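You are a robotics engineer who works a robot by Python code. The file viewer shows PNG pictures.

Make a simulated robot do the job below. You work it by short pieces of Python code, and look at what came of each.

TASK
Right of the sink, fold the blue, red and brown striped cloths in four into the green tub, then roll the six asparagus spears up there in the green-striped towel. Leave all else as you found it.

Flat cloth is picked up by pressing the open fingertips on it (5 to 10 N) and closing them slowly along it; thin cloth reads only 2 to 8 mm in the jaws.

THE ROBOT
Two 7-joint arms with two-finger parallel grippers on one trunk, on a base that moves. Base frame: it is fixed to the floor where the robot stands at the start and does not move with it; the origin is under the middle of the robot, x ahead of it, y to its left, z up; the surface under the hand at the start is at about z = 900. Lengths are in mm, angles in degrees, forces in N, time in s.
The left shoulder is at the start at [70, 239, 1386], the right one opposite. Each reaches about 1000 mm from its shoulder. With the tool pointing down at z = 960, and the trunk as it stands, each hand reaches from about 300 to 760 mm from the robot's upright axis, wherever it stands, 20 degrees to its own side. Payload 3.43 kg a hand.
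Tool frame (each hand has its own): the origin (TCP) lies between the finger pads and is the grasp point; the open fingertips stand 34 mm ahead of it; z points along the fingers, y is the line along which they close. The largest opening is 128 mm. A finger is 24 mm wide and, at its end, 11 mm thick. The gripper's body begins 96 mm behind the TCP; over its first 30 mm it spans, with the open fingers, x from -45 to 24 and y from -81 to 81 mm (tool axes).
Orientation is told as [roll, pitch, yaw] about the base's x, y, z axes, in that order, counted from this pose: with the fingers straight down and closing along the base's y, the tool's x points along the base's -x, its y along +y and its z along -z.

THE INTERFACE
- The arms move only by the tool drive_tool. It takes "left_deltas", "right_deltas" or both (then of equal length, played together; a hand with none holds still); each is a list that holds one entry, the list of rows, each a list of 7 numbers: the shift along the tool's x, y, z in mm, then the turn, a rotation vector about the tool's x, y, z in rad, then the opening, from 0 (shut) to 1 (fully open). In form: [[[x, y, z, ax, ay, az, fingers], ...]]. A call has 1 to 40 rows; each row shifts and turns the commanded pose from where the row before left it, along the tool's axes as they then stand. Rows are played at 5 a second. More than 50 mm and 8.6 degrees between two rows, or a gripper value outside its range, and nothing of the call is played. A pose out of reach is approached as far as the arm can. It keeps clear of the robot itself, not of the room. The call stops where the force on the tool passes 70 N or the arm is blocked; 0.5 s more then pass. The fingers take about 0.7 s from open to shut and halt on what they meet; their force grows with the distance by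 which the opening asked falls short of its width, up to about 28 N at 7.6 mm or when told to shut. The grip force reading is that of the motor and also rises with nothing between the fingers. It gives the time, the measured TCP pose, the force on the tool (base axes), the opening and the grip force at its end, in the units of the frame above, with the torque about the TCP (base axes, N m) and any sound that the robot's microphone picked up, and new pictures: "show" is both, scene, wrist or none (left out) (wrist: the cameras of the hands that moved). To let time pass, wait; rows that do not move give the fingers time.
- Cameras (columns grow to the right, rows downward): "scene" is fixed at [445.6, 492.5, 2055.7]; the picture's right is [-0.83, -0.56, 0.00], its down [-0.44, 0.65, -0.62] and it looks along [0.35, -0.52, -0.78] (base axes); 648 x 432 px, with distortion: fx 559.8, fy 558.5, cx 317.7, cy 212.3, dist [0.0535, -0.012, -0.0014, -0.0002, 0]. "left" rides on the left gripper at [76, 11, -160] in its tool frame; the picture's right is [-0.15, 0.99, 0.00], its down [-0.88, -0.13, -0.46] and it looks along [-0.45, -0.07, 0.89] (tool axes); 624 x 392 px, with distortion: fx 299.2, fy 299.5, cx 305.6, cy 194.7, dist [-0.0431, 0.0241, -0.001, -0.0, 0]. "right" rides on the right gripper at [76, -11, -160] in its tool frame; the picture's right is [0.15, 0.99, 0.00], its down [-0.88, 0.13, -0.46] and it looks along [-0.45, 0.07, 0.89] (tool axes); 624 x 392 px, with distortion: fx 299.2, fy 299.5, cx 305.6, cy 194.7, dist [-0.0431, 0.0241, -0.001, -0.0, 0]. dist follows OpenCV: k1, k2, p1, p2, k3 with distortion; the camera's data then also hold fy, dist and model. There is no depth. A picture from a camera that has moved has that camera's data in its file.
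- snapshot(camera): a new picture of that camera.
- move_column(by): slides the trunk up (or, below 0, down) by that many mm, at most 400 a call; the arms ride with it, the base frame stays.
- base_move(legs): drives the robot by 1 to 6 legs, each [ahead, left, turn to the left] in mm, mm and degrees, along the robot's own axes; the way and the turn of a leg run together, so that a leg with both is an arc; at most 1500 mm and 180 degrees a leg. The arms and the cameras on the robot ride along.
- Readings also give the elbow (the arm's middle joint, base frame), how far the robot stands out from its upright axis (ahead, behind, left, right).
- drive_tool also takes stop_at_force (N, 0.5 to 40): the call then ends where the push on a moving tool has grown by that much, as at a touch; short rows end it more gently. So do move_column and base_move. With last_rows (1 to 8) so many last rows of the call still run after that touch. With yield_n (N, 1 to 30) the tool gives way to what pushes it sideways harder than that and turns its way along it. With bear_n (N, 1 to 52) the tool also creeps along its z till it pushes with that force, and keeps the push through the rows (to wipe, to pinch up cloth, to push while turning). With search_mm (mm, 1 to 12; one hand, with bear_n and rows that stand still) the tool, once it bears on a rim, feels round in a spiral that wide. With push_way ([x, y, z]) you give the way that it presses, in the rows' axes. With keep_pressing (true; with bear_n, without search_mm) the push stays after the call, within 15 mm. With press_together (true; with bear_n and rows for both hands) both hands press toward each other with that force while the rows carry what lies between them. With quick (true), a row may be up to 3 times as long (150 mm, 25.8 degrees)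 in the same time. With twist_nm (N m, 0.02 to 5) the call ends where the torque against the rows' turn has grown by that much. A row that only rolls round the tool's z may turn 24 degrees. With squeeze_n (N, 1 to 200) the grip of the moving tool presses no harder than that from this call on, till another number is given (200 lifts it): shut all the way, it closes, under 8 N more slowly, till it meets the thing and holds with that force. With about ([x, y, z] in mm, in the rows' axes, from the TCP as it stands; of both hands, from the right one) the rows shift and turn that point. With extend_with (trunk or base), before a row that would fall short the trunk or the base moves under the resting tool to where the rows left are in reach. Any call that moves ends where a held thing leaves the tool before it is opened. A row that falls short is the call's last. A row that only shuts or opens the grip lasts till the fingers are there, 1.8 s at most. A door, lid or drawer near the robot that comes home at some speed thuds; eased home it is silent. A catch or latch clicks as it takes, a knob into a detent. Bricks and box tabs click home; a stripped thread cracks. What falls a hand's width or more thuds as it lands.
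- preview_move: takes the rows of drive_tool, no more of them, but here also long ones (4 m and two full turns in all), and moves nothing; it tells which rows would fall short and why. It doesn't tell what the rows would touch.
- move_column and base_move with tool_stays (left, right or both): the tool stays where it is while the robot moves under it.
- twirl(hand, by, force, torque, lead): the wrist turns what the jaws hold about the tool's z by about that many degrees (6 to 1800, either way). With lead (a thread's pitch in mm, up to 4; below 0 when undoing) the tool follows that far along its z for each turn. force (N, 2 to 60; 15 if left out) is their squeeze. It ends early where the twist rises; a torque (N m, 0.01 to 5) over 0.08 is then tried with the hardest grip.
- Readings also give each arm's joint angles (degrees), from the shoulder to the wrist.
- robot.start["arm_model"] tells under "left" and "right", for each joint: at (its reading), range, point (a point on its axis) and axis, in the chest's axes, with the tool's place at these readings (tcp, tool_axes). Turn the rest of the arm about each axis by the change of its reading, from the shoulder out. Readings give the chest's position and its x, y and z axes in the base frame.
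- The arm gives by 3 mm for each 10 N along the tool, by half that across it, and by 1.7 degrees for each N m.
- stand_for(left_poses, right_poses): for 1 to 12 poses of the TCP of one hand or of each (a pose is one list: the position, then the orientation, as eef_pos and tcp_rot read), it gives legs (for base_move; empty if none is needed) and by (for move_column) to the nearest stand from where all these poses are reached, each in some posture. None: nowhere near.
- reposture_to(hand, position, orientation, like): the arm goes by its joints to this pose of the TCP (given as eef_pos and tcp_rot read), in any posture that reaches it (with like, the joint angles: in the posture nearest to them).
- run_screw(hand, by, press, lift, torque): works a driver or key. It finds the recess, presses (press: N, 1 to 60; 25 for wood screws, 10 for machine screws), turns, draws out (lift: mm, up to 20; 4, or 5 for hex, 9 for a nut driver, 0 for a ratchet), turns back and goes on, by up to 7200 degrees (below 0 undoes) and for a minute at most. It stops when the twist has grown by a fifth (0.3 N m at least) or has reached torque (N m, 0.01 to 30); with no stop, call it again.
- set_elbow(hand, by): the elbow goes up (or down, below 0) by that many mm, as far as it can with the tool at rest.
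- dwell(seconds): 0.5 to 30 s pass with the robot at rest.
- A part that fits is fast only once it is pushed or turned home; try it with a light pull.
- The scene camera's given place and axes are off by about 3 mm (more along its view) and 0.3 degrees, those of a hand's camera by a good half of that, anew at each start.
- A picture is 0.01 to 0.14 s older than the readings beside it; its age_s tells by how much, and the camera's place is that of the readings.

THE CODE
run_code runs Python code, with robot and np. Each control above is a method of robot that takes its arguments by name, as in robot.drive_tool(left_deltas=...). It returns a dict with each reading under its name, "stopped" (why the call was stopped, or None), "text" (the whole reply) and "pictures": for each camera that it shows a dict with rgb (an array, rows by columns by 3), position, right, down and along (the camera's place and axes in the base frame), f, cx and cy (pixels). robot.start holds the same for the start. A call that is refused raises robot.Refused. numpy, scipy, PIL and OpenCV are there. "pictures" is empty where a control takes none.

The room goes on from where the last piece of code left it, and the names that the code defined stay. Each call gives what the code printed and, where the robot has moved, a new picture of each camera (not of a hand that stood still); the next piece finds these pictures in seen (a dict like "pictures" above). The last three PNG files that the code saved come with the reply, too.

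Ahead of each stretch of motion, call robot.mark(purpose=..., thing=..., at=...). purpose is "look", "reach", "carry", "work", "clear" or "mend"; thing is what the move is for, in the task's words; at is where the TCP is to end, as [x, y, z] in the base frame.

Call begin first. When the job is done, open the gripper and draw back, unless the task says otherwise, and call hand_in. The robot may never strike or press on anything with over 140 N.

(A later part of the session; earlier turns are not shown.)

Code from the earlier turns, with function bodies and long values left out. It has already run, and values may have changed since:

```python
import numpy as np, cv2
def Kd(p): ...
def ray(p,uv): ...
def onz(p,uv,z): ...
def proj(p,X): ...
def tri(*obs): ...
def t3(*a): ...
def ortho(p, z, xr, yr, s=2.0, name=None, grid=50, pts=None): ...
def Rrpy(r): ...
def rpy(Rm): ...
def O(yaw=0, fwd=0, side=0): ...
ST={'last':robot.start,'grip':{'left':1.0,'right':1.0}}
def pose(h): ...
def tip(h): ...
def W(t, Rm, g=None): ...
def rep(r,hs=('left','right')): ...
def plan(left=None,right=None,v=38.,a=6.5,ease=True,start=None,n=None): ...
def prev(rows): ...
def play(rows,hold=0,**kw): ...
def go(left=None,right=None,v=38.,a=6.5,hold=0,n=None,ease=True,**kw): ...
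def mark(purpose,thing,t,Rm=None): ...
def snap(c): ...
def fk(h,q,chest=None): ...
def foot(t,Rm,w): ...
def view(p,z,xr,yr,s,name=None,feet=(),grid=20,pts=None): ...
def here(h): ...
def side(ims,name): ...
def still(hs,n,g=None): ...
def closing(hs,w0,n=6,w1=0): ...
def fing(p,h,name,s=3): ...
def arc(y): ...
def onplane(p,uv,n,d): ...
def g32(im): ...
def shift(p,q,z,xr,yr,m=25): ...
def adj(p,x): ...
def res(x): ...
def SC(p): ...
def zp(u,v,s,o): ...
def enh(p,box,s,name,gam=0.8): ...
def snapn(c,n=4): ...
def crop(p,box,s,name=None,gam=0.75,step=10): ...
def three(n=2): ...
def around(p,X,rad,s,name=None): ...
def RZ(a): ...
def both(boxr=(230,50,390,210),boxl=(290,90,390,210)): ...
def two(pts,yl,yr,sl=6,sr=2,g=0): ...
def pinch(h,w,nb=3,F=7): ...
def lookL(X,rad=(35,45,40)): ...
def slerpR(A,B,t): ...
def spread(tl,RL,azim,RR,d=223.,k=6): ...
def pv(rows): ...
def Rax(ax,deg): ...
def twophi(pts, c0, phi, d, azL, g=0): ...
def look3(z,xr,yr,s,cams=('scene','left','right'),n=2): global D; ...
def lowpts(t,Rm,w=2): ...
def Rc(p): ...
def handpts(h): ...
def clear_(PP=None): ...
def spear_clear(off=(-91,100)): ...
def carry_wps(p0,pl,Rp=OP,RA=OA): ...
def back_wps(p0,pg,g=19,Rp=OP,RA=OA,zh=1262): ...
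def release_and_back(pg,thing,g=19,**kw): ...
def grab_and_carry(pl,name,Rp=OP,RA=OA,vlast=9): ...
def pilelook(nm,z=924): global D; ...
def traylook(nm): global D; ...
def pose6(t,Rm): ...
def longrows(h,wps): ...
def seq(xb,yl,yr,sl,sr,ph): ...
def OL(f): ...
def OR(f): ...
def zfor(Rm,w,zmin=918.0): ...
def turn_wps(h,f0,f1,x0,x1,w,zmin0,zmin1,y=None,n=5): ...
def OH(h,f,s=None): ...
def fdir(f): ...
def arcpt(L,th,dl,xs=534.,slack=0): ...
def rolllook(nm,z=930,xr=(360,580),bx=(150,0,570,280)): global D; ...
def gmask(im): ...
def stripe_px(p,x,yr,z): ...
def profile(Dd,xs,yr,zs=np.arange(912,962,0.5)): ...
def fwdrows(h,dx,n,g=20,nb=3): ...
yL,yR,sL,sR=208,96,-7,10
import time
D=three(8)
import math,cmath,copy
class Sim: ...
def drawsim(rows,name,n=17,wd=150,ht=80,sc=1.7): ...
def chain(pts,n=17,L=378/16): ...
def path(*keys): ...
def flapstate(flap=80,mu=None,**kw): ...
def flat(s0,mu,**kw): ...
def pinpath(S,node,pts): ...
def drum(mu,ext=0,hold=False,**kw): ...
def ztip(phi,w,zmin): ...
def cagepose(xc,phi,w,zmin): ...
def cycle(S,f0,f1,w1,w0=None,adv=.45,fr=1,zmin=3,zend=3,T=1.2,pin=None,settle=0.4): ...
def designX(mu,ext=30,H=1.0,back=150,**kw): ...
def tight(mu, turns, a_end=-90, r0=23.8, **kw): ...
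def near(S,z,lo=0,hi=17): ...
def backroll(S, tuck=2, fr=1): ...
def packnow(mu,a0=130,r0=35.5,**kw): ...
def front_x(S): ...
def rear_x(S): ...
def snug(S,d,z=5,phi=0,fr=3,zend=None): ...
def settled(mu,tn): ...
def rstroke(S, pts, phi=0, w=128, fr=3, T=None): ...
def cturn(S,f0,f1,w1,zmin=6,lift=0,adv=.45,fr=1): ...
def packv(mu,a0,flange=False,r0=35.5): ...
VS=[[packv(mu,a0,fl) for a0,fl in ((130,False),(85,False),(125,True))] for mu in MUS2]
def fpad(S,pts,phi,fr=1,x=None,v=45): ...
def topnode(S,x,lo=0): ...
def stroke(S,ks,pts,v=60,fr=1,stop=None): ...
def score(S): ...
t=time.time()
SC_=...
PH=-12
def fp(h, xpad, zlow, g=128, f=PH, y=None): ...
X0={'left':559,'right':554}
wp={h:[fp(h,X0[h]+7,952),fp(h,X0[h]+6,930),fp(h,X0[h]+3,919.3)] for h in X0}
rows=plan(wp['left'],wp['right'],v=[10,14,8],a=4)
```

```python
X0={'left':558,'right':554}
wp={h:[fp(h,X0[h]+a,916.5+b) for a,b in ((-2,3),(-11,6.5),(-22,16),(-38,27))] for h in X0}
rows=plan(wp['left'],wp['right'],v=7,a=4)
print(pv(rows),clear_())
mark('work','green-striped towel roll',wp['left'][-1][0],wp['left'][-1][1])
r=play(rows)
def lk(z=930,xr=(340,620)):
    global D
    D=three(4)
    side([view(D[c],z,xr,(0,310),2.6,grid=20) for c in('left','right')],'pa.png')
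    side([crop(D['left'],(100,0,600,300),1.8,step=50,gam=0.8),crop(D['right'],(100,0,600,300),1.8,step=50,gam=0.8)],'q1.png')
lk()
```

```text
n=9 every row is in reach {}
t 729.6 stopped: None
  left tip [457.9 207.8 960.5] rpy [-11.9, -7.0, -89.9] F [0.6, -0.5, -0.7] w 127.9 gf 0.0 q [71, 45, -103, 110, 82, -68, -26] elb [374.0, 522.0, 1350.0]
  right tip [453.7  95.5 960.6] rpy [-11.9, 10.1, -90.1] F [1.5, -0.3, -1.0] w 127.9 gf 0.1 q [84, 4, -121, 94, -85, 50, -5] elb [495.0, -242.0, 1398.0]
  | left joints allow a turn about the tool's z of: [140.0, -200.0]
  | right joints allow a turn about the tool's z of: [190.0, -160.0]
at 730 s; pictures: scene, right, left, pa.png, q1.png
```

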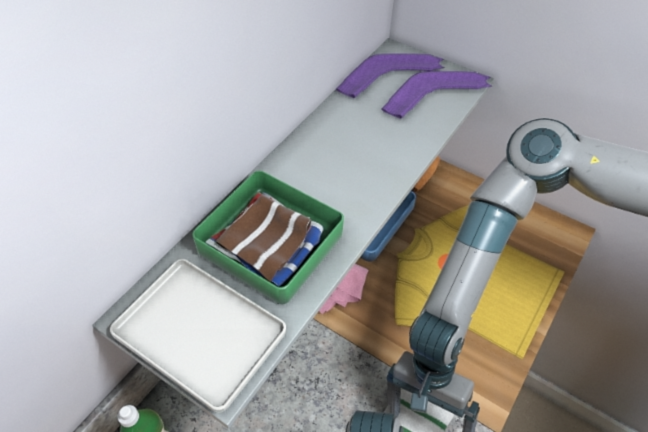

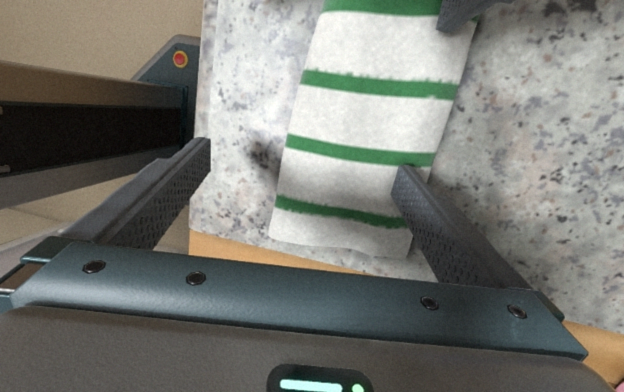

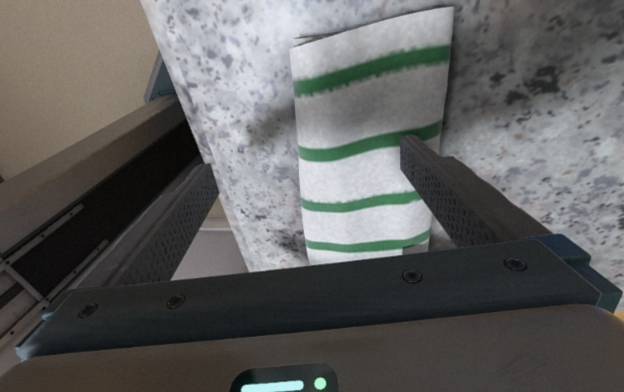

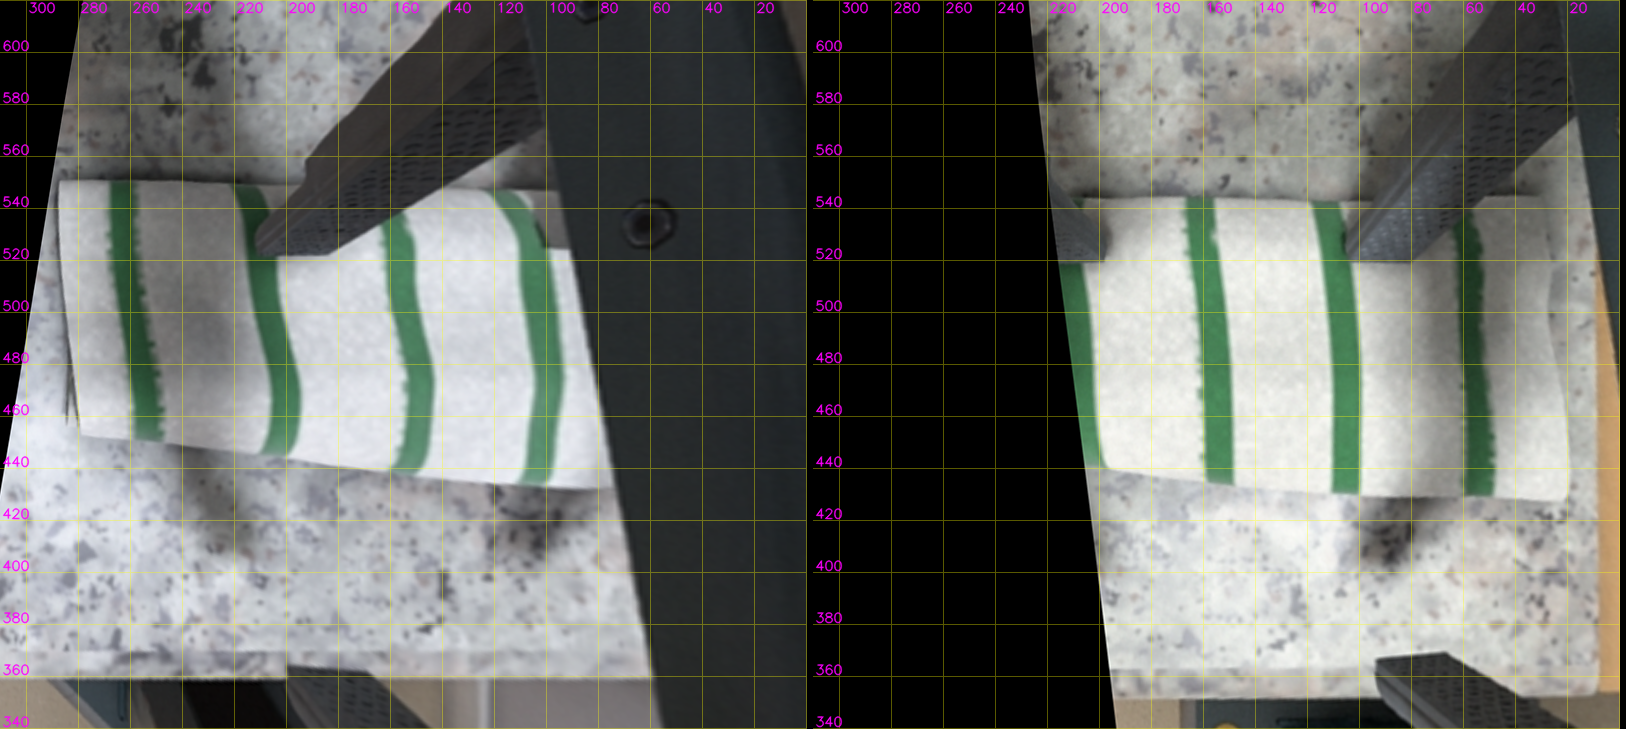

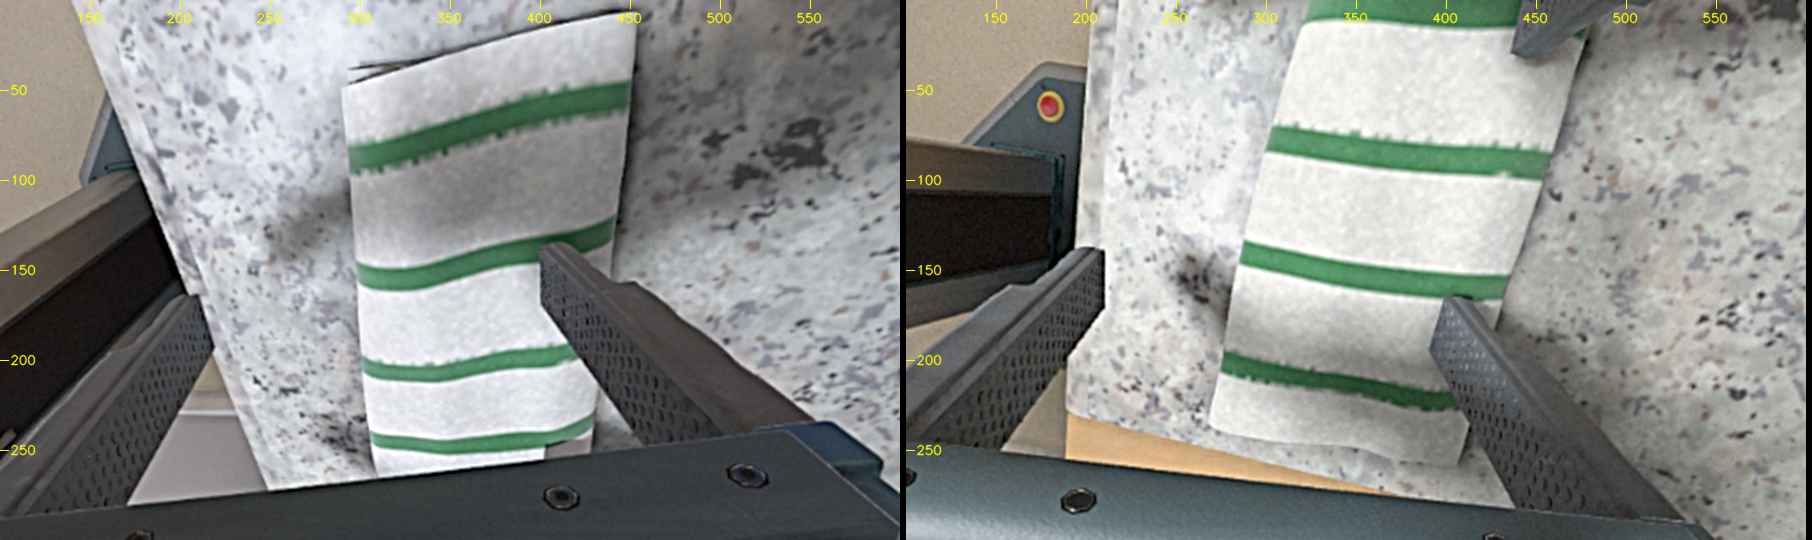

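```python
def padwp(h,xpad,zpad,f,g=128,front=True,y=None):
    Rm=OH(h,f);u=Rm[:,1]*np.sign(Rm[0,1])*(1 if front else -1)
    t=np.array([xpad,y or (yL if h=='left' else yR),zpad])-u*g/2
    return W(t,Rm,g)
def padnow(h,front=True):
    Rm=pose(h)[1];u=Rm[:,1]*np.sign(Rm[0,1])*(1 if front else -1);return tip(h)+u*ST['last'][h+'_grip_width']/2
print([padnow(h).round(1) for h in X0])
wp={h:[padwp(h,X0[h]-33,946,-3),padwp(h,X0[h]-30,942,5)] for h in X0}
rows=plan(wp['left'],wp['right'],v=10,a=5)
print(pv(rows),clear_())
mark('work','green-striped towel roll',wp['left'][-1][0]+[-70,0,-4],wp['left'][-1][1])
r=play(rows)
rows={h:fwdrows(h,-7,10,g=128,nb=4) for h in X0}
print(pv(rows))
r=play(rows,bear_n=2.5)
print([padnow(h).round(1) for h in X0])
lk()
```

```text
[array([520.5, 206.3, 947.4]), array([516.3,  97.7, 947.7])]
n=5 every row is in reach {}
t 731.6 stopped: None
  left tip [464.1 207.  936.8] rpy [4.9, -6.8, -90.4] F [0.4, 0.0, -0.7] w 127.9 gf 0.2 q [67, 48, -105, 120, 55, -64, -10] elb [350.0, 539.0, 1331.0]
  right tip [460.2  97.5 937. ] rpy [5.0, 9.9, -89.6] F [0.4, 1.2, 0.2] w 127.9 gf 0.0 q [85, 0, -128, 104, -117, 48, 27] elb [495.0, -216.0, 1404.0]
  | left joints allow a turn about the tool's z of: [180.0, -240.0]
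  | right joints allow a turn about the tool's z of: [210.0, -210.0]
n=14 every row is in reach
t 734.9 stopped: None
  left tip [395.6 206.1 927.8] rpy [5.5, -6.8, -90.4] F [1.9, -0.2, 4.0] w 127.9 gf 0.0 q [61, 51, -106, 129, 44, -67, -1] elb [324.0, 552.0, 1310.0]
  right tip [392.   98.9 928.3] rpy [5.8, 9.9, -89.5] F [2.2, 0.1, 4.3] w 127.9 gf 0.2 q [81, -1, -127, 112, -127, 56, 39] elb [489.0, -208.0, 1371.0]
  | left joints allow a turn about the tool's z of: [200.0, -240.0]
  | right joints allow a turn about the tool's z of: [200.0, -230.0]
[array([459.3, 206.4, 933.9]), array([455.6,  98.4, 934.6])]
at 735 s; pictures: scene, right, left, pa.png, q1.png
```

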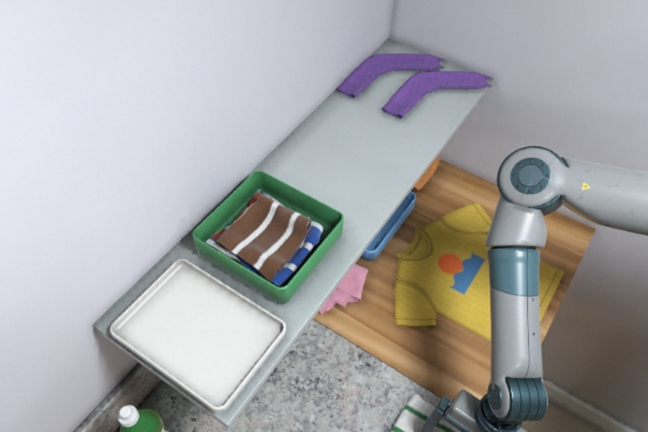

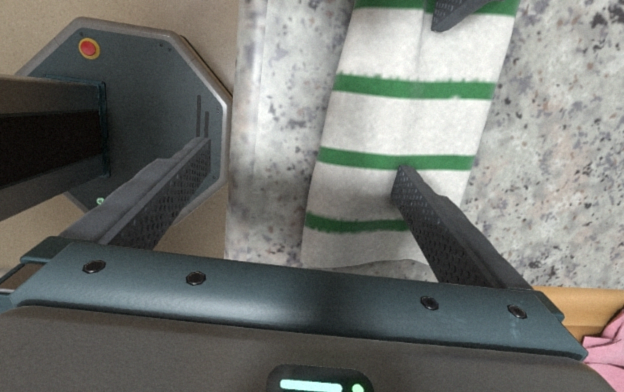

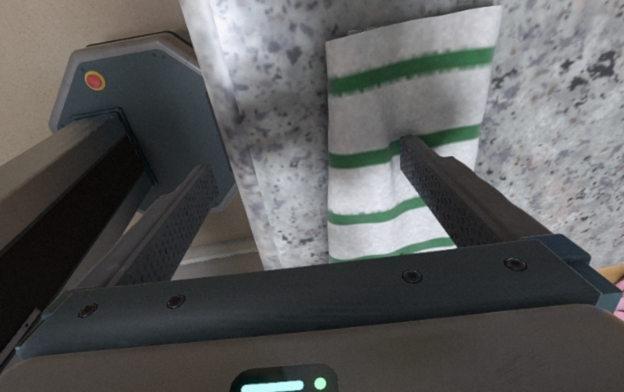

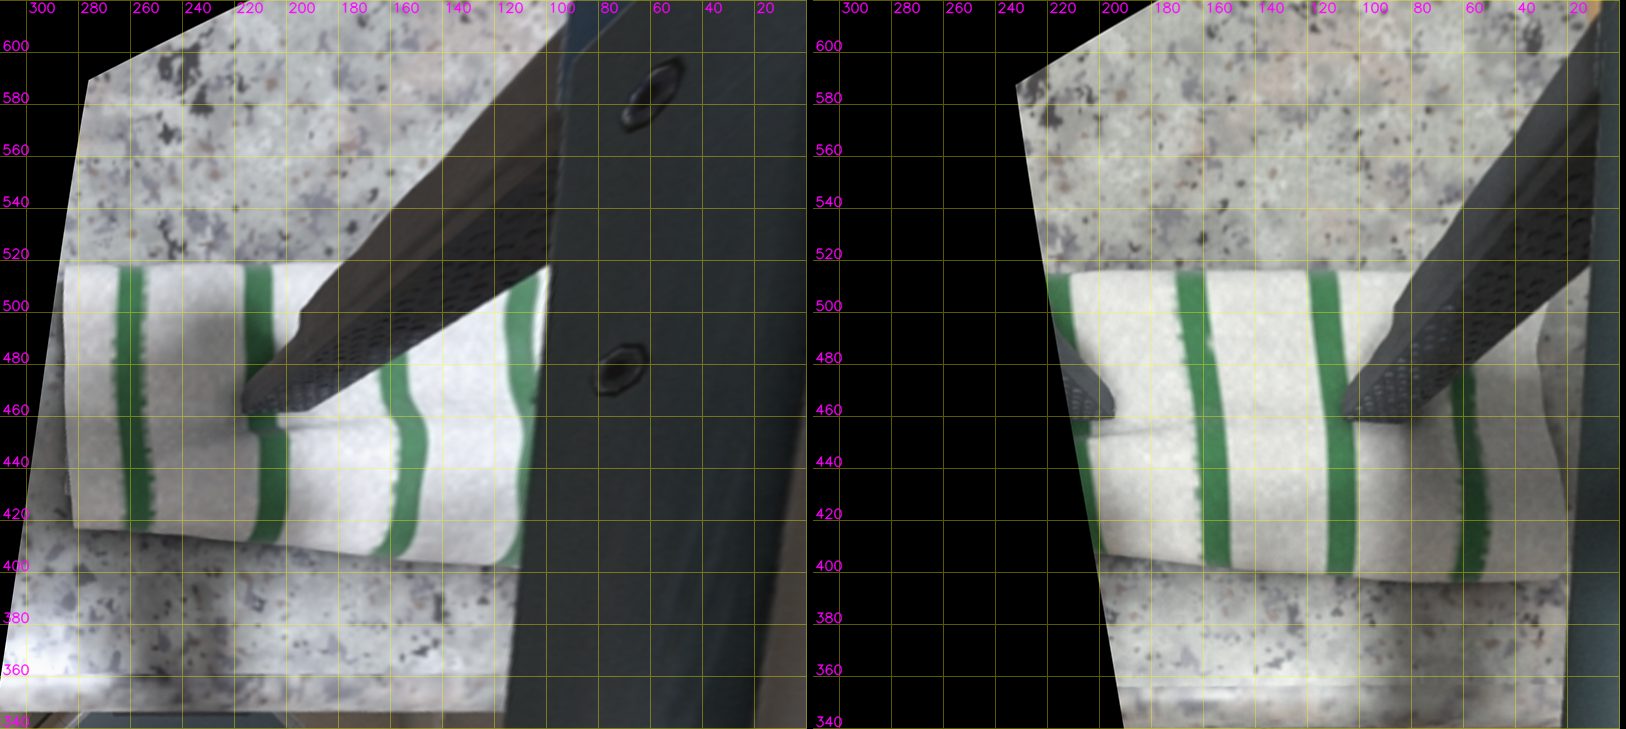

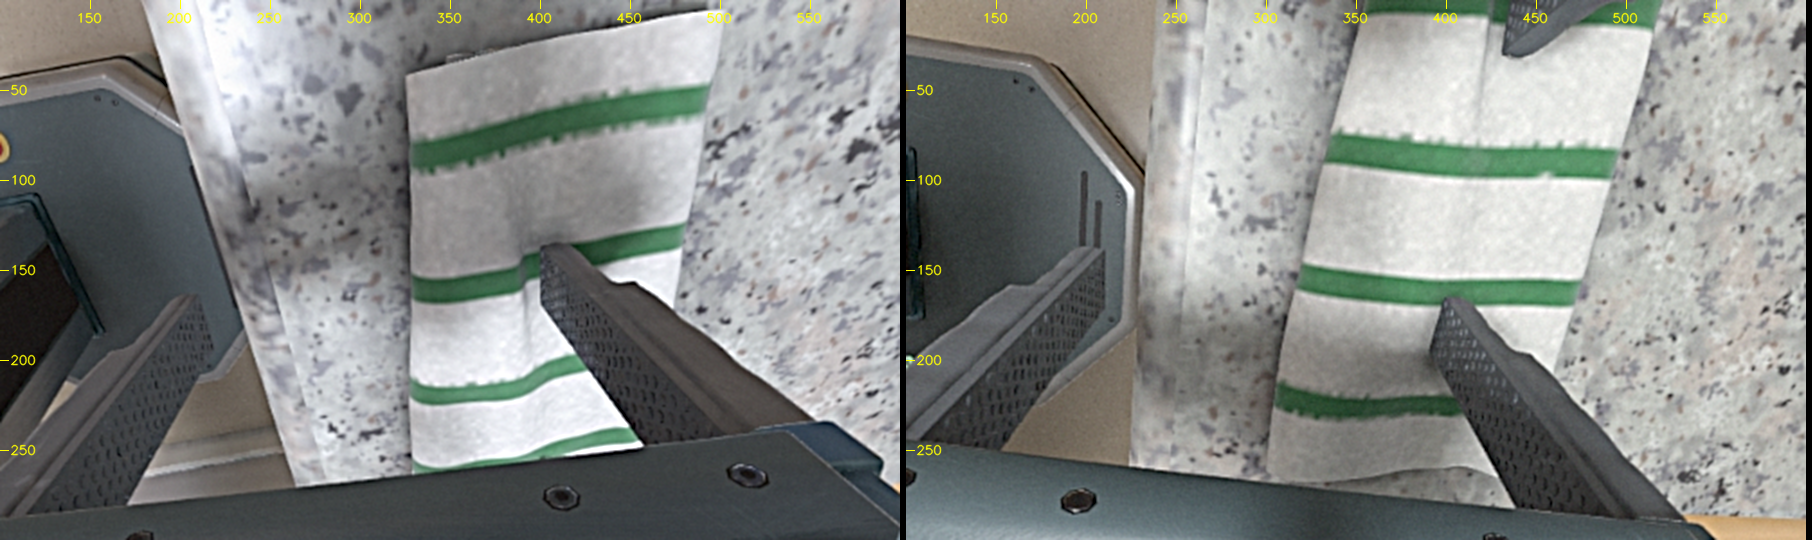

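```python
rows={h:fwdrows(h,-6.5,8,g=128,nb=0) for h in X0}
print(pv(rows))
mark('work','green-striped towel roll',tip('left')+[-52,0,0],pose('left')[1])
r=play(rows,bear_n=2.5)
print([padnow(h).round(1) for h in X0])
lk(922,(320,600))
```

```text
n=8 every row is in reach
t 737.0 stopped: None
  left tip [343.3 206.6 927.4] rpy [5.7, -6.8, -90.4] F [2.4, -0.5, 4.5] w 127.9 gf 0.0 q [57, 52, -108, 136, 37, -71, 4] elb [304.0, 560.0, 1295.0]
  right tip [339.1  99.9 928.7] rpy [5.7, 9.9, -89.5] F [2.3, 0.2, 3.9] w 127.9 gf 0.2 q [77, -2, -126, 117, -132, 63, 46] elb [482.0, -196.0, 1346.0]
  | left joints allow a turn about the tool's z of: [200.0, -240.0]
  | right joints allow a turn about the tool's z of: [190.0, -240.0]
[array([407. , 206.9, 933.7]), array([402.8,  99.4, 934.9])]
at 737 s; pictures: scene, right, left, pa.png, q1.png
```

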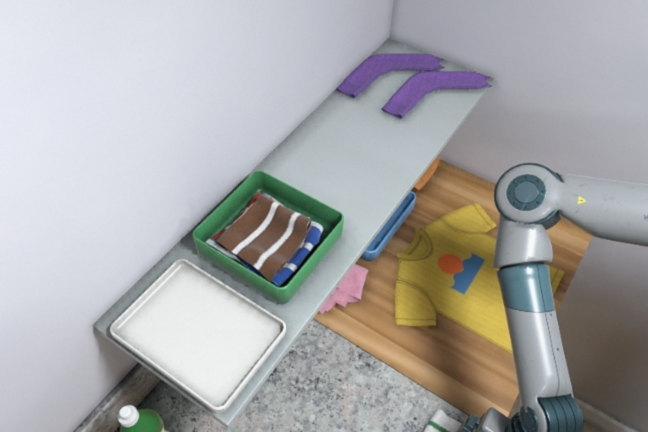

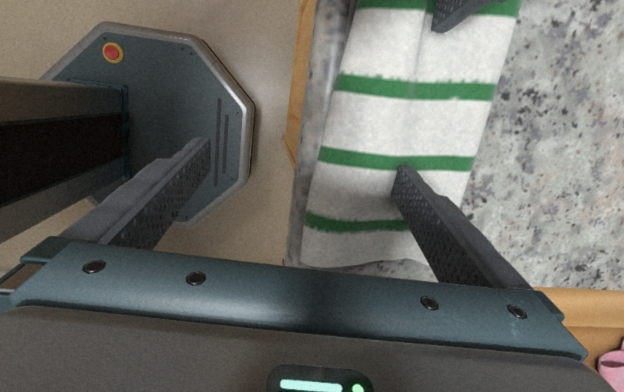

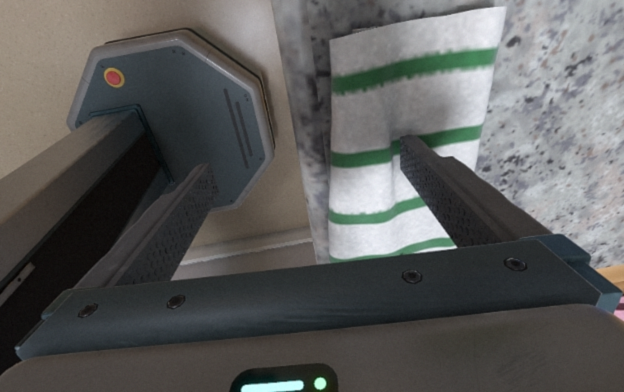

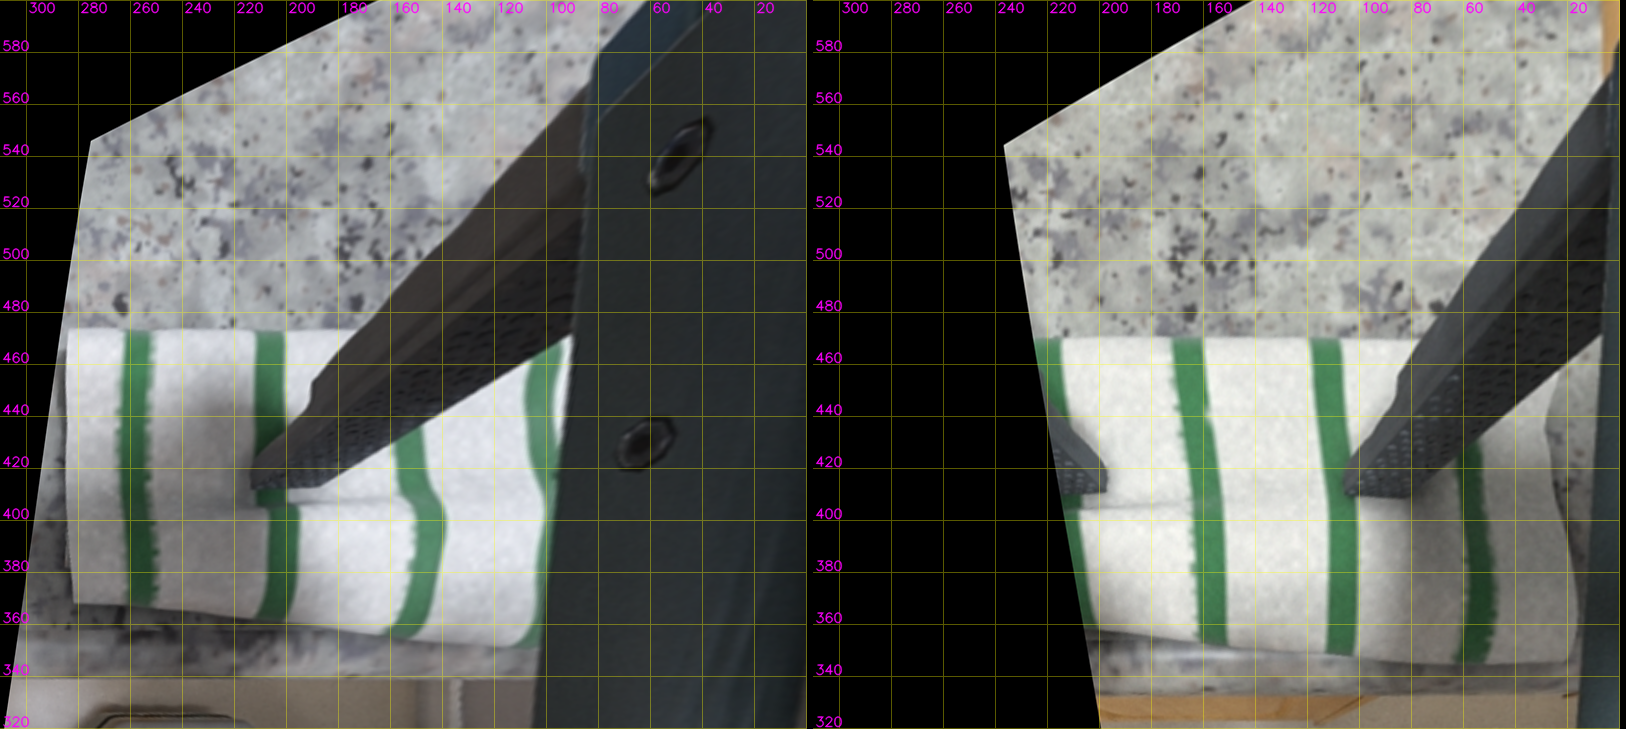

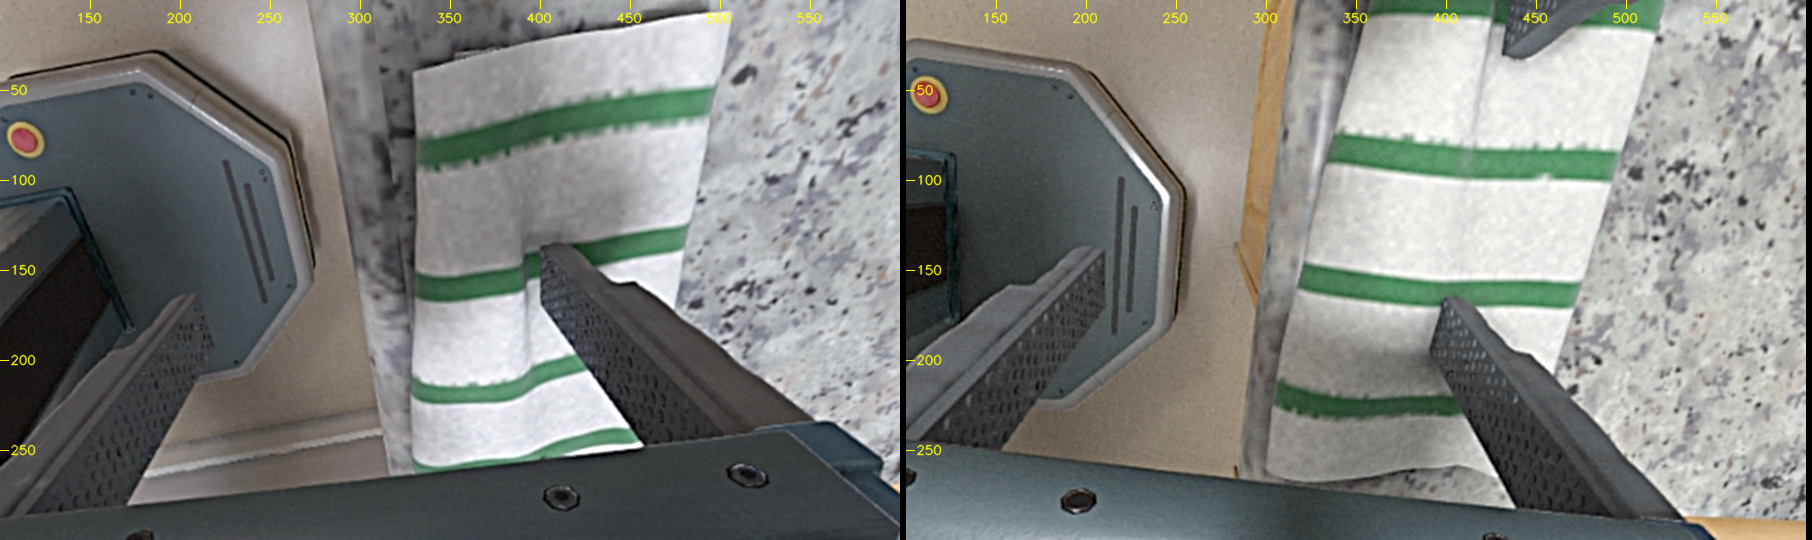

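```python
pl,pr=padnow('left'),padnow('right')
wl=[padwp('left',pl[0],pl[2],7,90,y=pl[1]),padwp('left',pl[0],pl[2],9.5,49,y=pl[1])]
wr=[padwp('right',pr[0],pr[2],7,95,y=pr[1]),padwp('right',pr[0],pr[2],9,58,y=pr[1])]
for w_ in wl+wr: print(lowpts(w_[0],w_[1],w_[2]*128)[1])
rows=plan(wl,wr,v=8,a=3)
print(pv(rows),clear_())
mark('mend','green-striped towel roll',wl[-1][0]+[160,0,0],wl[-1][1])
r=play(rows)
rows={'left':fwdrows('left',12,5,g=49,nb=0),'right':fwdrows('right',12,5,g=58,nb=0)}
r=play(rows,bear_n=2.5)
print([padnow(h).round(1) for h in X0])
lk(926,(330,610))
```

```text
[307. 217. 920.]
[348. 218. 922.]
[298.  90. 920.]
[335.  89. 922.]
n=7 every row is in reach {}
t 739.0 stopped: None
  left tip [381.7 206.1 927.5] rpy [8.7, -7.2, -89.9] F [0.3, -0.6, -0.2] w 100.9 gf 0.1 q [58, 52, -106, 133, 37, -69, 3] elb [309.0, 558.0, 1298.0]
  right tip [373.1  99.7 927.8] rpy [8.0, 9.9, -90.1] F [0.4, 0.6, 0.0] w 101.1 gf 0.0 q [79, -2, -126, 115, -132, 62, 44] elb [485.0, -201.0, 1355.0]
  | left joints allow a turn about the tool's z of: [200.0, -270.0]
  | right joints allow a turn about the tool's z of: [190.0, -240.0]
t 741.0 stopped: None
  left tip [441.3 206.2 927. ] rpy [8.7, -7.4, -89.9] F [0.9, -0.5, -0.3] w 71.0 gf 0.6 q [62, 50, -104, 125, 45, -65, -4] elb [328.0, 549.0, 1310.1]
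  right tip [433.2  98.8 927.6] rpy [8.3, 9.7, -90.3] F [0.2, 0.8, 0.1] w 71.0 gf 0.1 q [81, 0, -126, 108, -127, 56, 35] elb [490.0, -217.0, 1371.0]
  | left joints allow a turn about the tool's z of: [200.0, -270.0]
  | right joints allow a turn about the tool's z of: [200.0, -230.0]
[array([476.3, 206.9, 932.3]), array([468.4,  97.8, 932.7])]
at 744 s; pictures: scene, right, left, pa.png, q1.png
```

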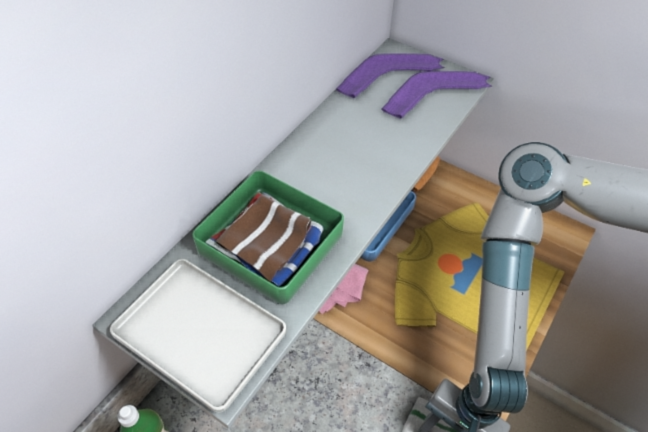

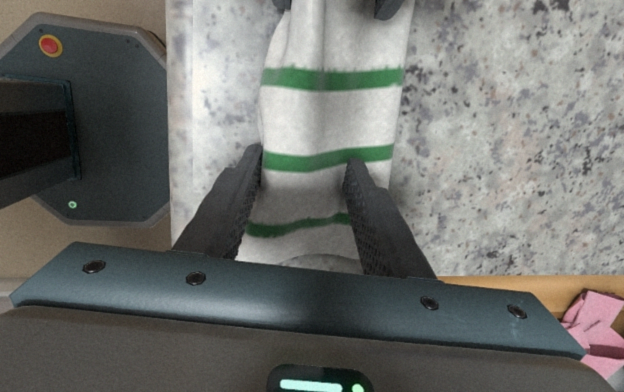

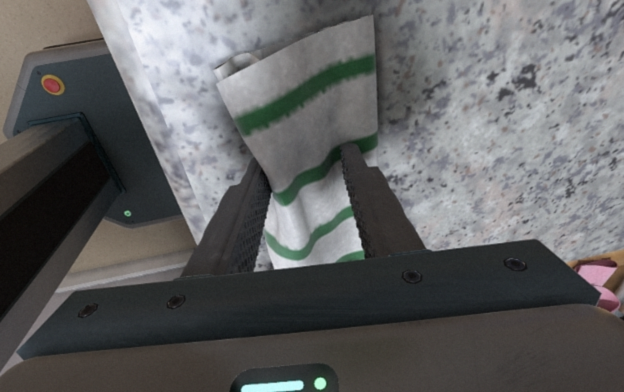

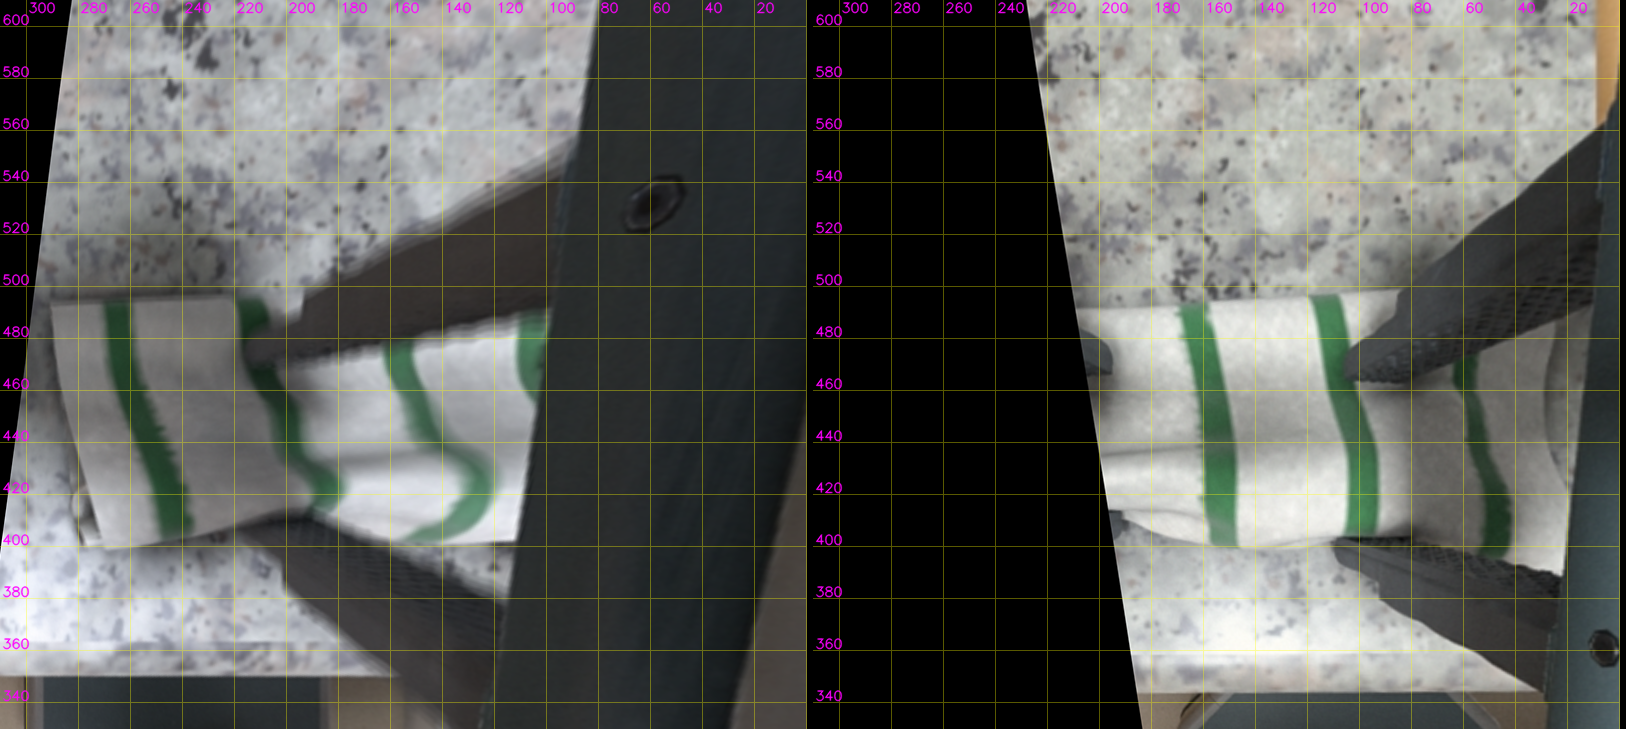

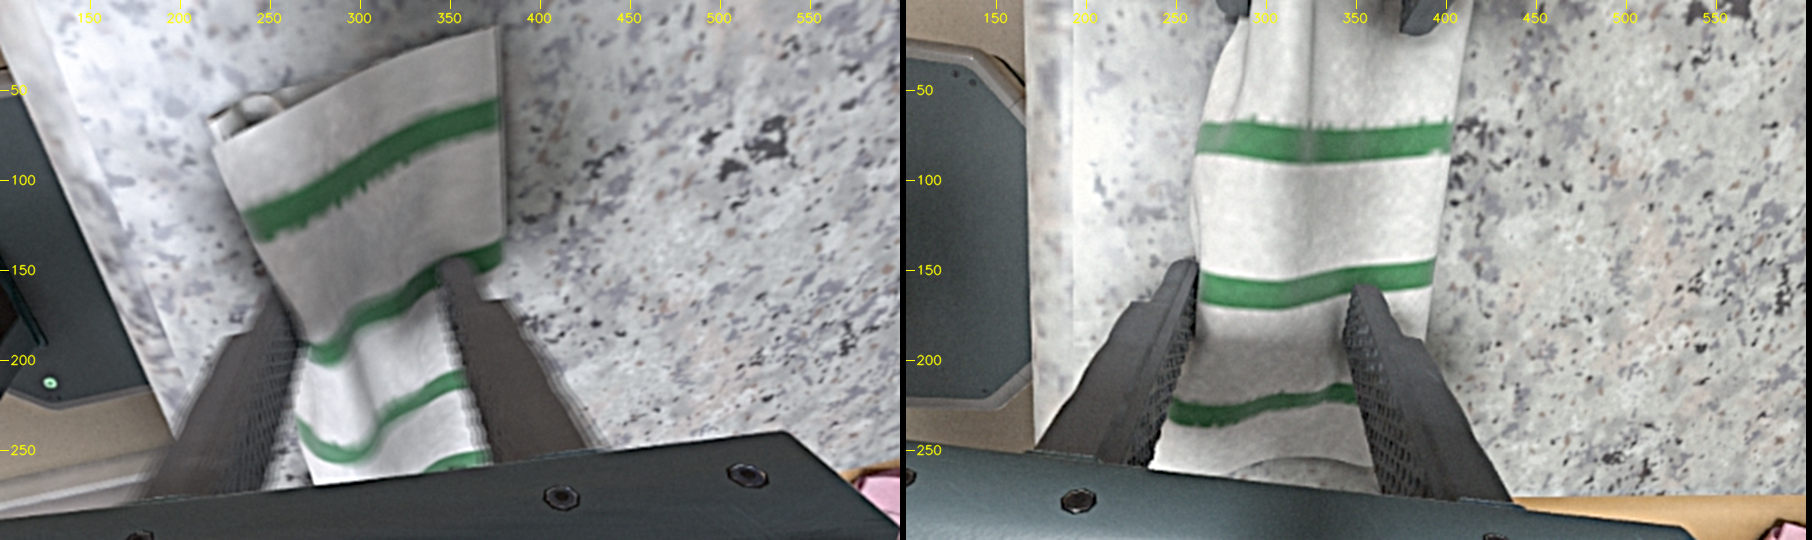

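```python
r=robot.dwell(seconds=0.5);rep(r)
print([(padnow(h).round(1),padnow(h,False).round(1)) for h in X0])
lk(926,(330,610))
print(profile(D,range(400,500,6),(130,185)))
```

```text
t 748.3 stopped: None
  left tip [442.5 205.9 928. ] rpy [8.9, -7.1, -90.0] F [0.7, -0.5, 2.3] w 48.9 gf 0.6 q [62, 50, -104, 125, 44, -65, -4] elb [329.0, 548.0, 1310.0]
  right tip [433.8  99.1 927.6] rpy [8.2, 9.6, -90.3] F [0.3, 1.0, 0.0] w 56.4 gf 0.1 q [81, 0, -126, 108, -126, 56, 35] elb [490.0, -216.0, 1372.0]
  | left_mean force: [0.65, -0.37, 2.3]
  | right_mean force: [0.24, 1.02, 0.01]
[(array([466.6, 206.4, 931.7]), array([418.3, 205.5, 924.2])), (array([461.7,  98.3, 931.6]), array([405.9,  99.9, 923.7]))]
[(406, 934.4, 152.0), (412, 945.7, 151.7), (418, 951.8, 151.7), (424, 947.6, 144.0), (430, 953.9, 151.8), (436, 945.5, 153.0), (442, 939.7, 154.0), (448, 937.6, 154.6), (454, 936.2, 155.5), (460, 932.3, 156.9), (466, 942.6, 170.2), (472, 929.0, 159.4)]
at 751 s; pictures: scene, pa.png, q1.png
```

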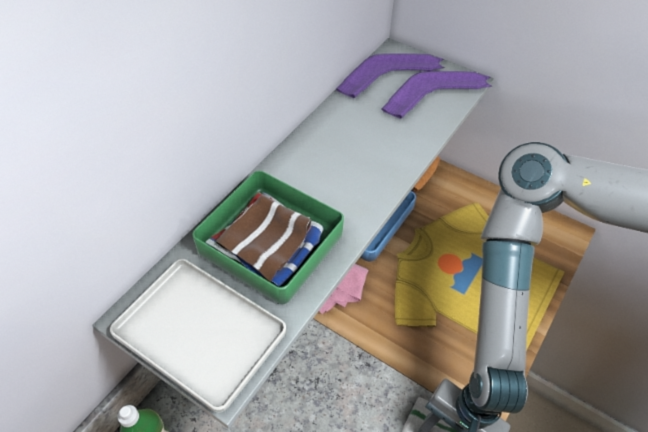

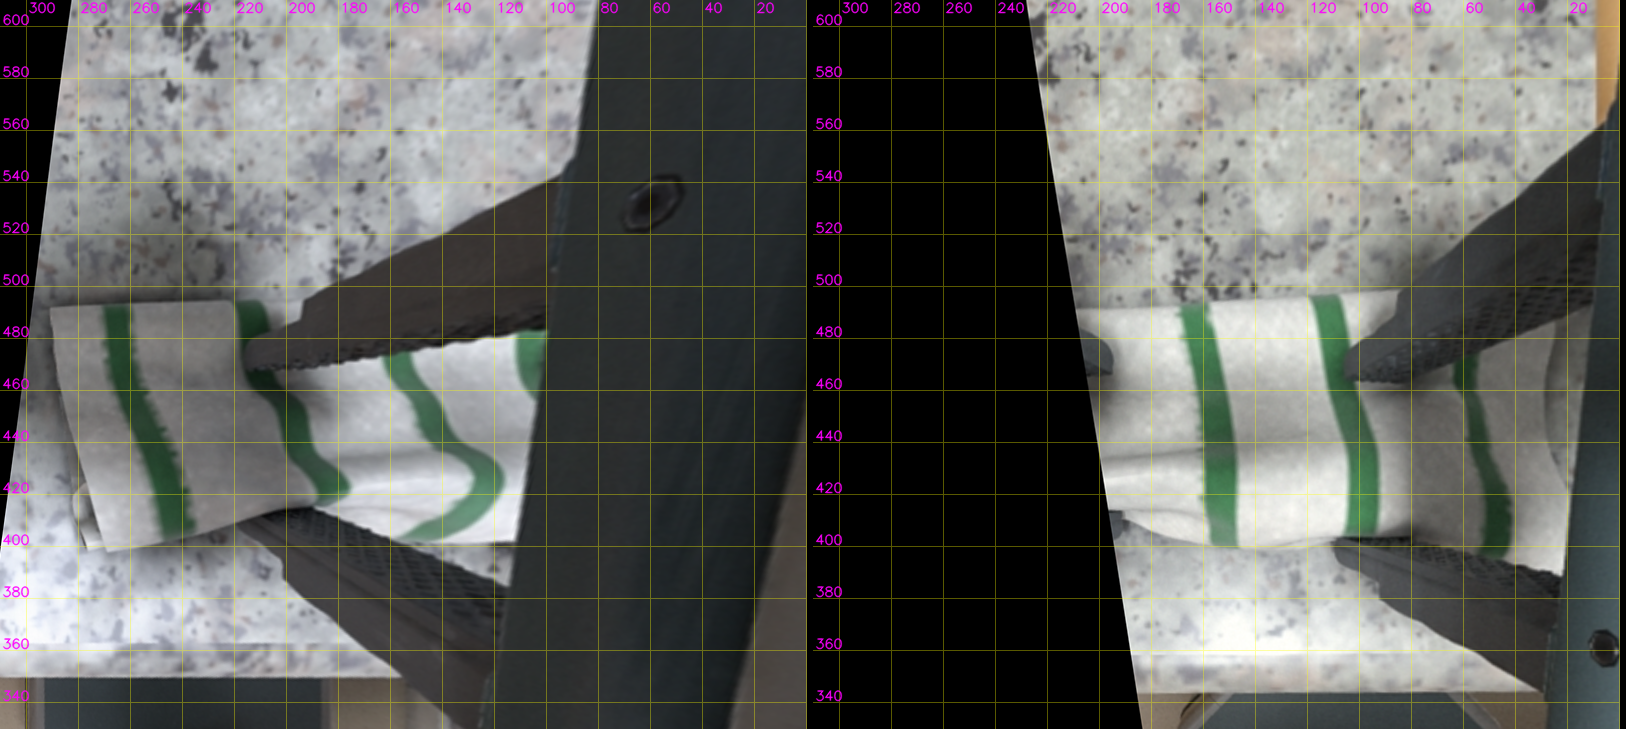

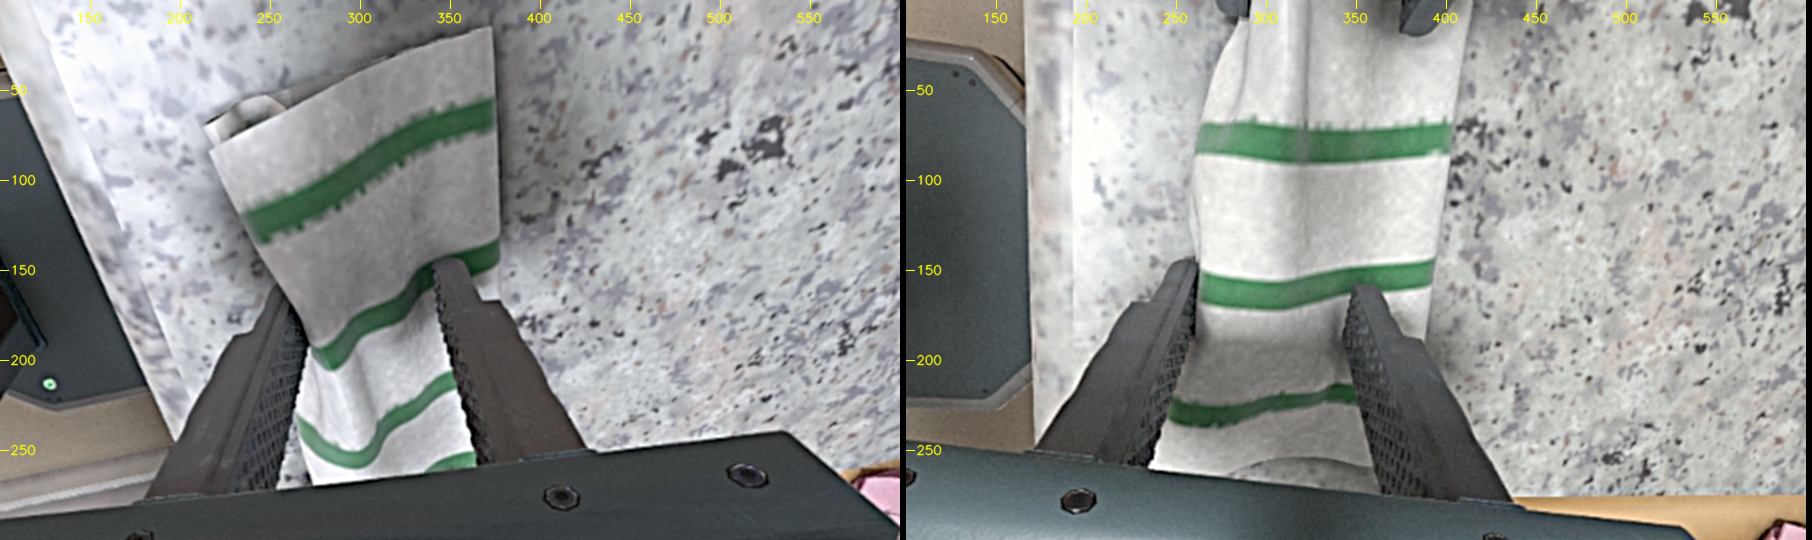

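```python
rows={'left':fwdrows('left',11.5,10,g=49,nb=1),'right':fwdrows('right',12,10,g=58,nb=1)}
print(pv(rows))
mark('mend','green-striped towel roll',tip('left')+[115,0,0],pose('left')[1])
r=play(rows,bear_n=2.5)
print([(padnow(h).round(1),padnow(h,False).round(1)) for h in X0])
lk(926,(420,700))
print(profile(D,range(510,620,6),(130,185)))
```

```text
n=11 every row is in reach
t 758.0 stopped: None
  left tip [557.1 206.4 929. ] rpy [8.6, -7.2, -90.0] F [0.0, -0.3, -0.3] w 48.6 gf 0.2 q [67, 45, -100, 107, 59, -60, -18] elb [369.0, 517.0, 1324.0]
  right tip [554.4  99.2 927.4] rpy [8.3, 9.7, -90.3] F [-0.4, 1.2, 1.1] w 56.4 gf 0.2 q [82, 2, -124, 90, -111, 48, 12] elb [493.0, -226.0, 1385.0]
  | left joints allow a turn about the tool's z of: [180.0, -270.0]
  | right joints allow a turn about the tool's z of: [210.0, -190.0]
[(array([581.1, 206.8, 932.7]), array([533.1, 205.9, 925.4])), (array([582.3,  98.4, 931.4]), array([526.5, 100.1, 923.4]))]
[(522, 933.8, 151.6), (528, 946.5, 151.8), (534, 939.5, 140.3), (540, 953.9, 151.9), (546, 953.6, 152.1), (552, 950.2, 153.3), (558, 943.5, 154.1), (564, 938.6, 155.1), (570, 934.5, 156.1), (576, 930.9, 157.5), (582, 928.7, 158.7)]
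at 758 s; pictures: scene, right, left, pa.png, q1.png
```

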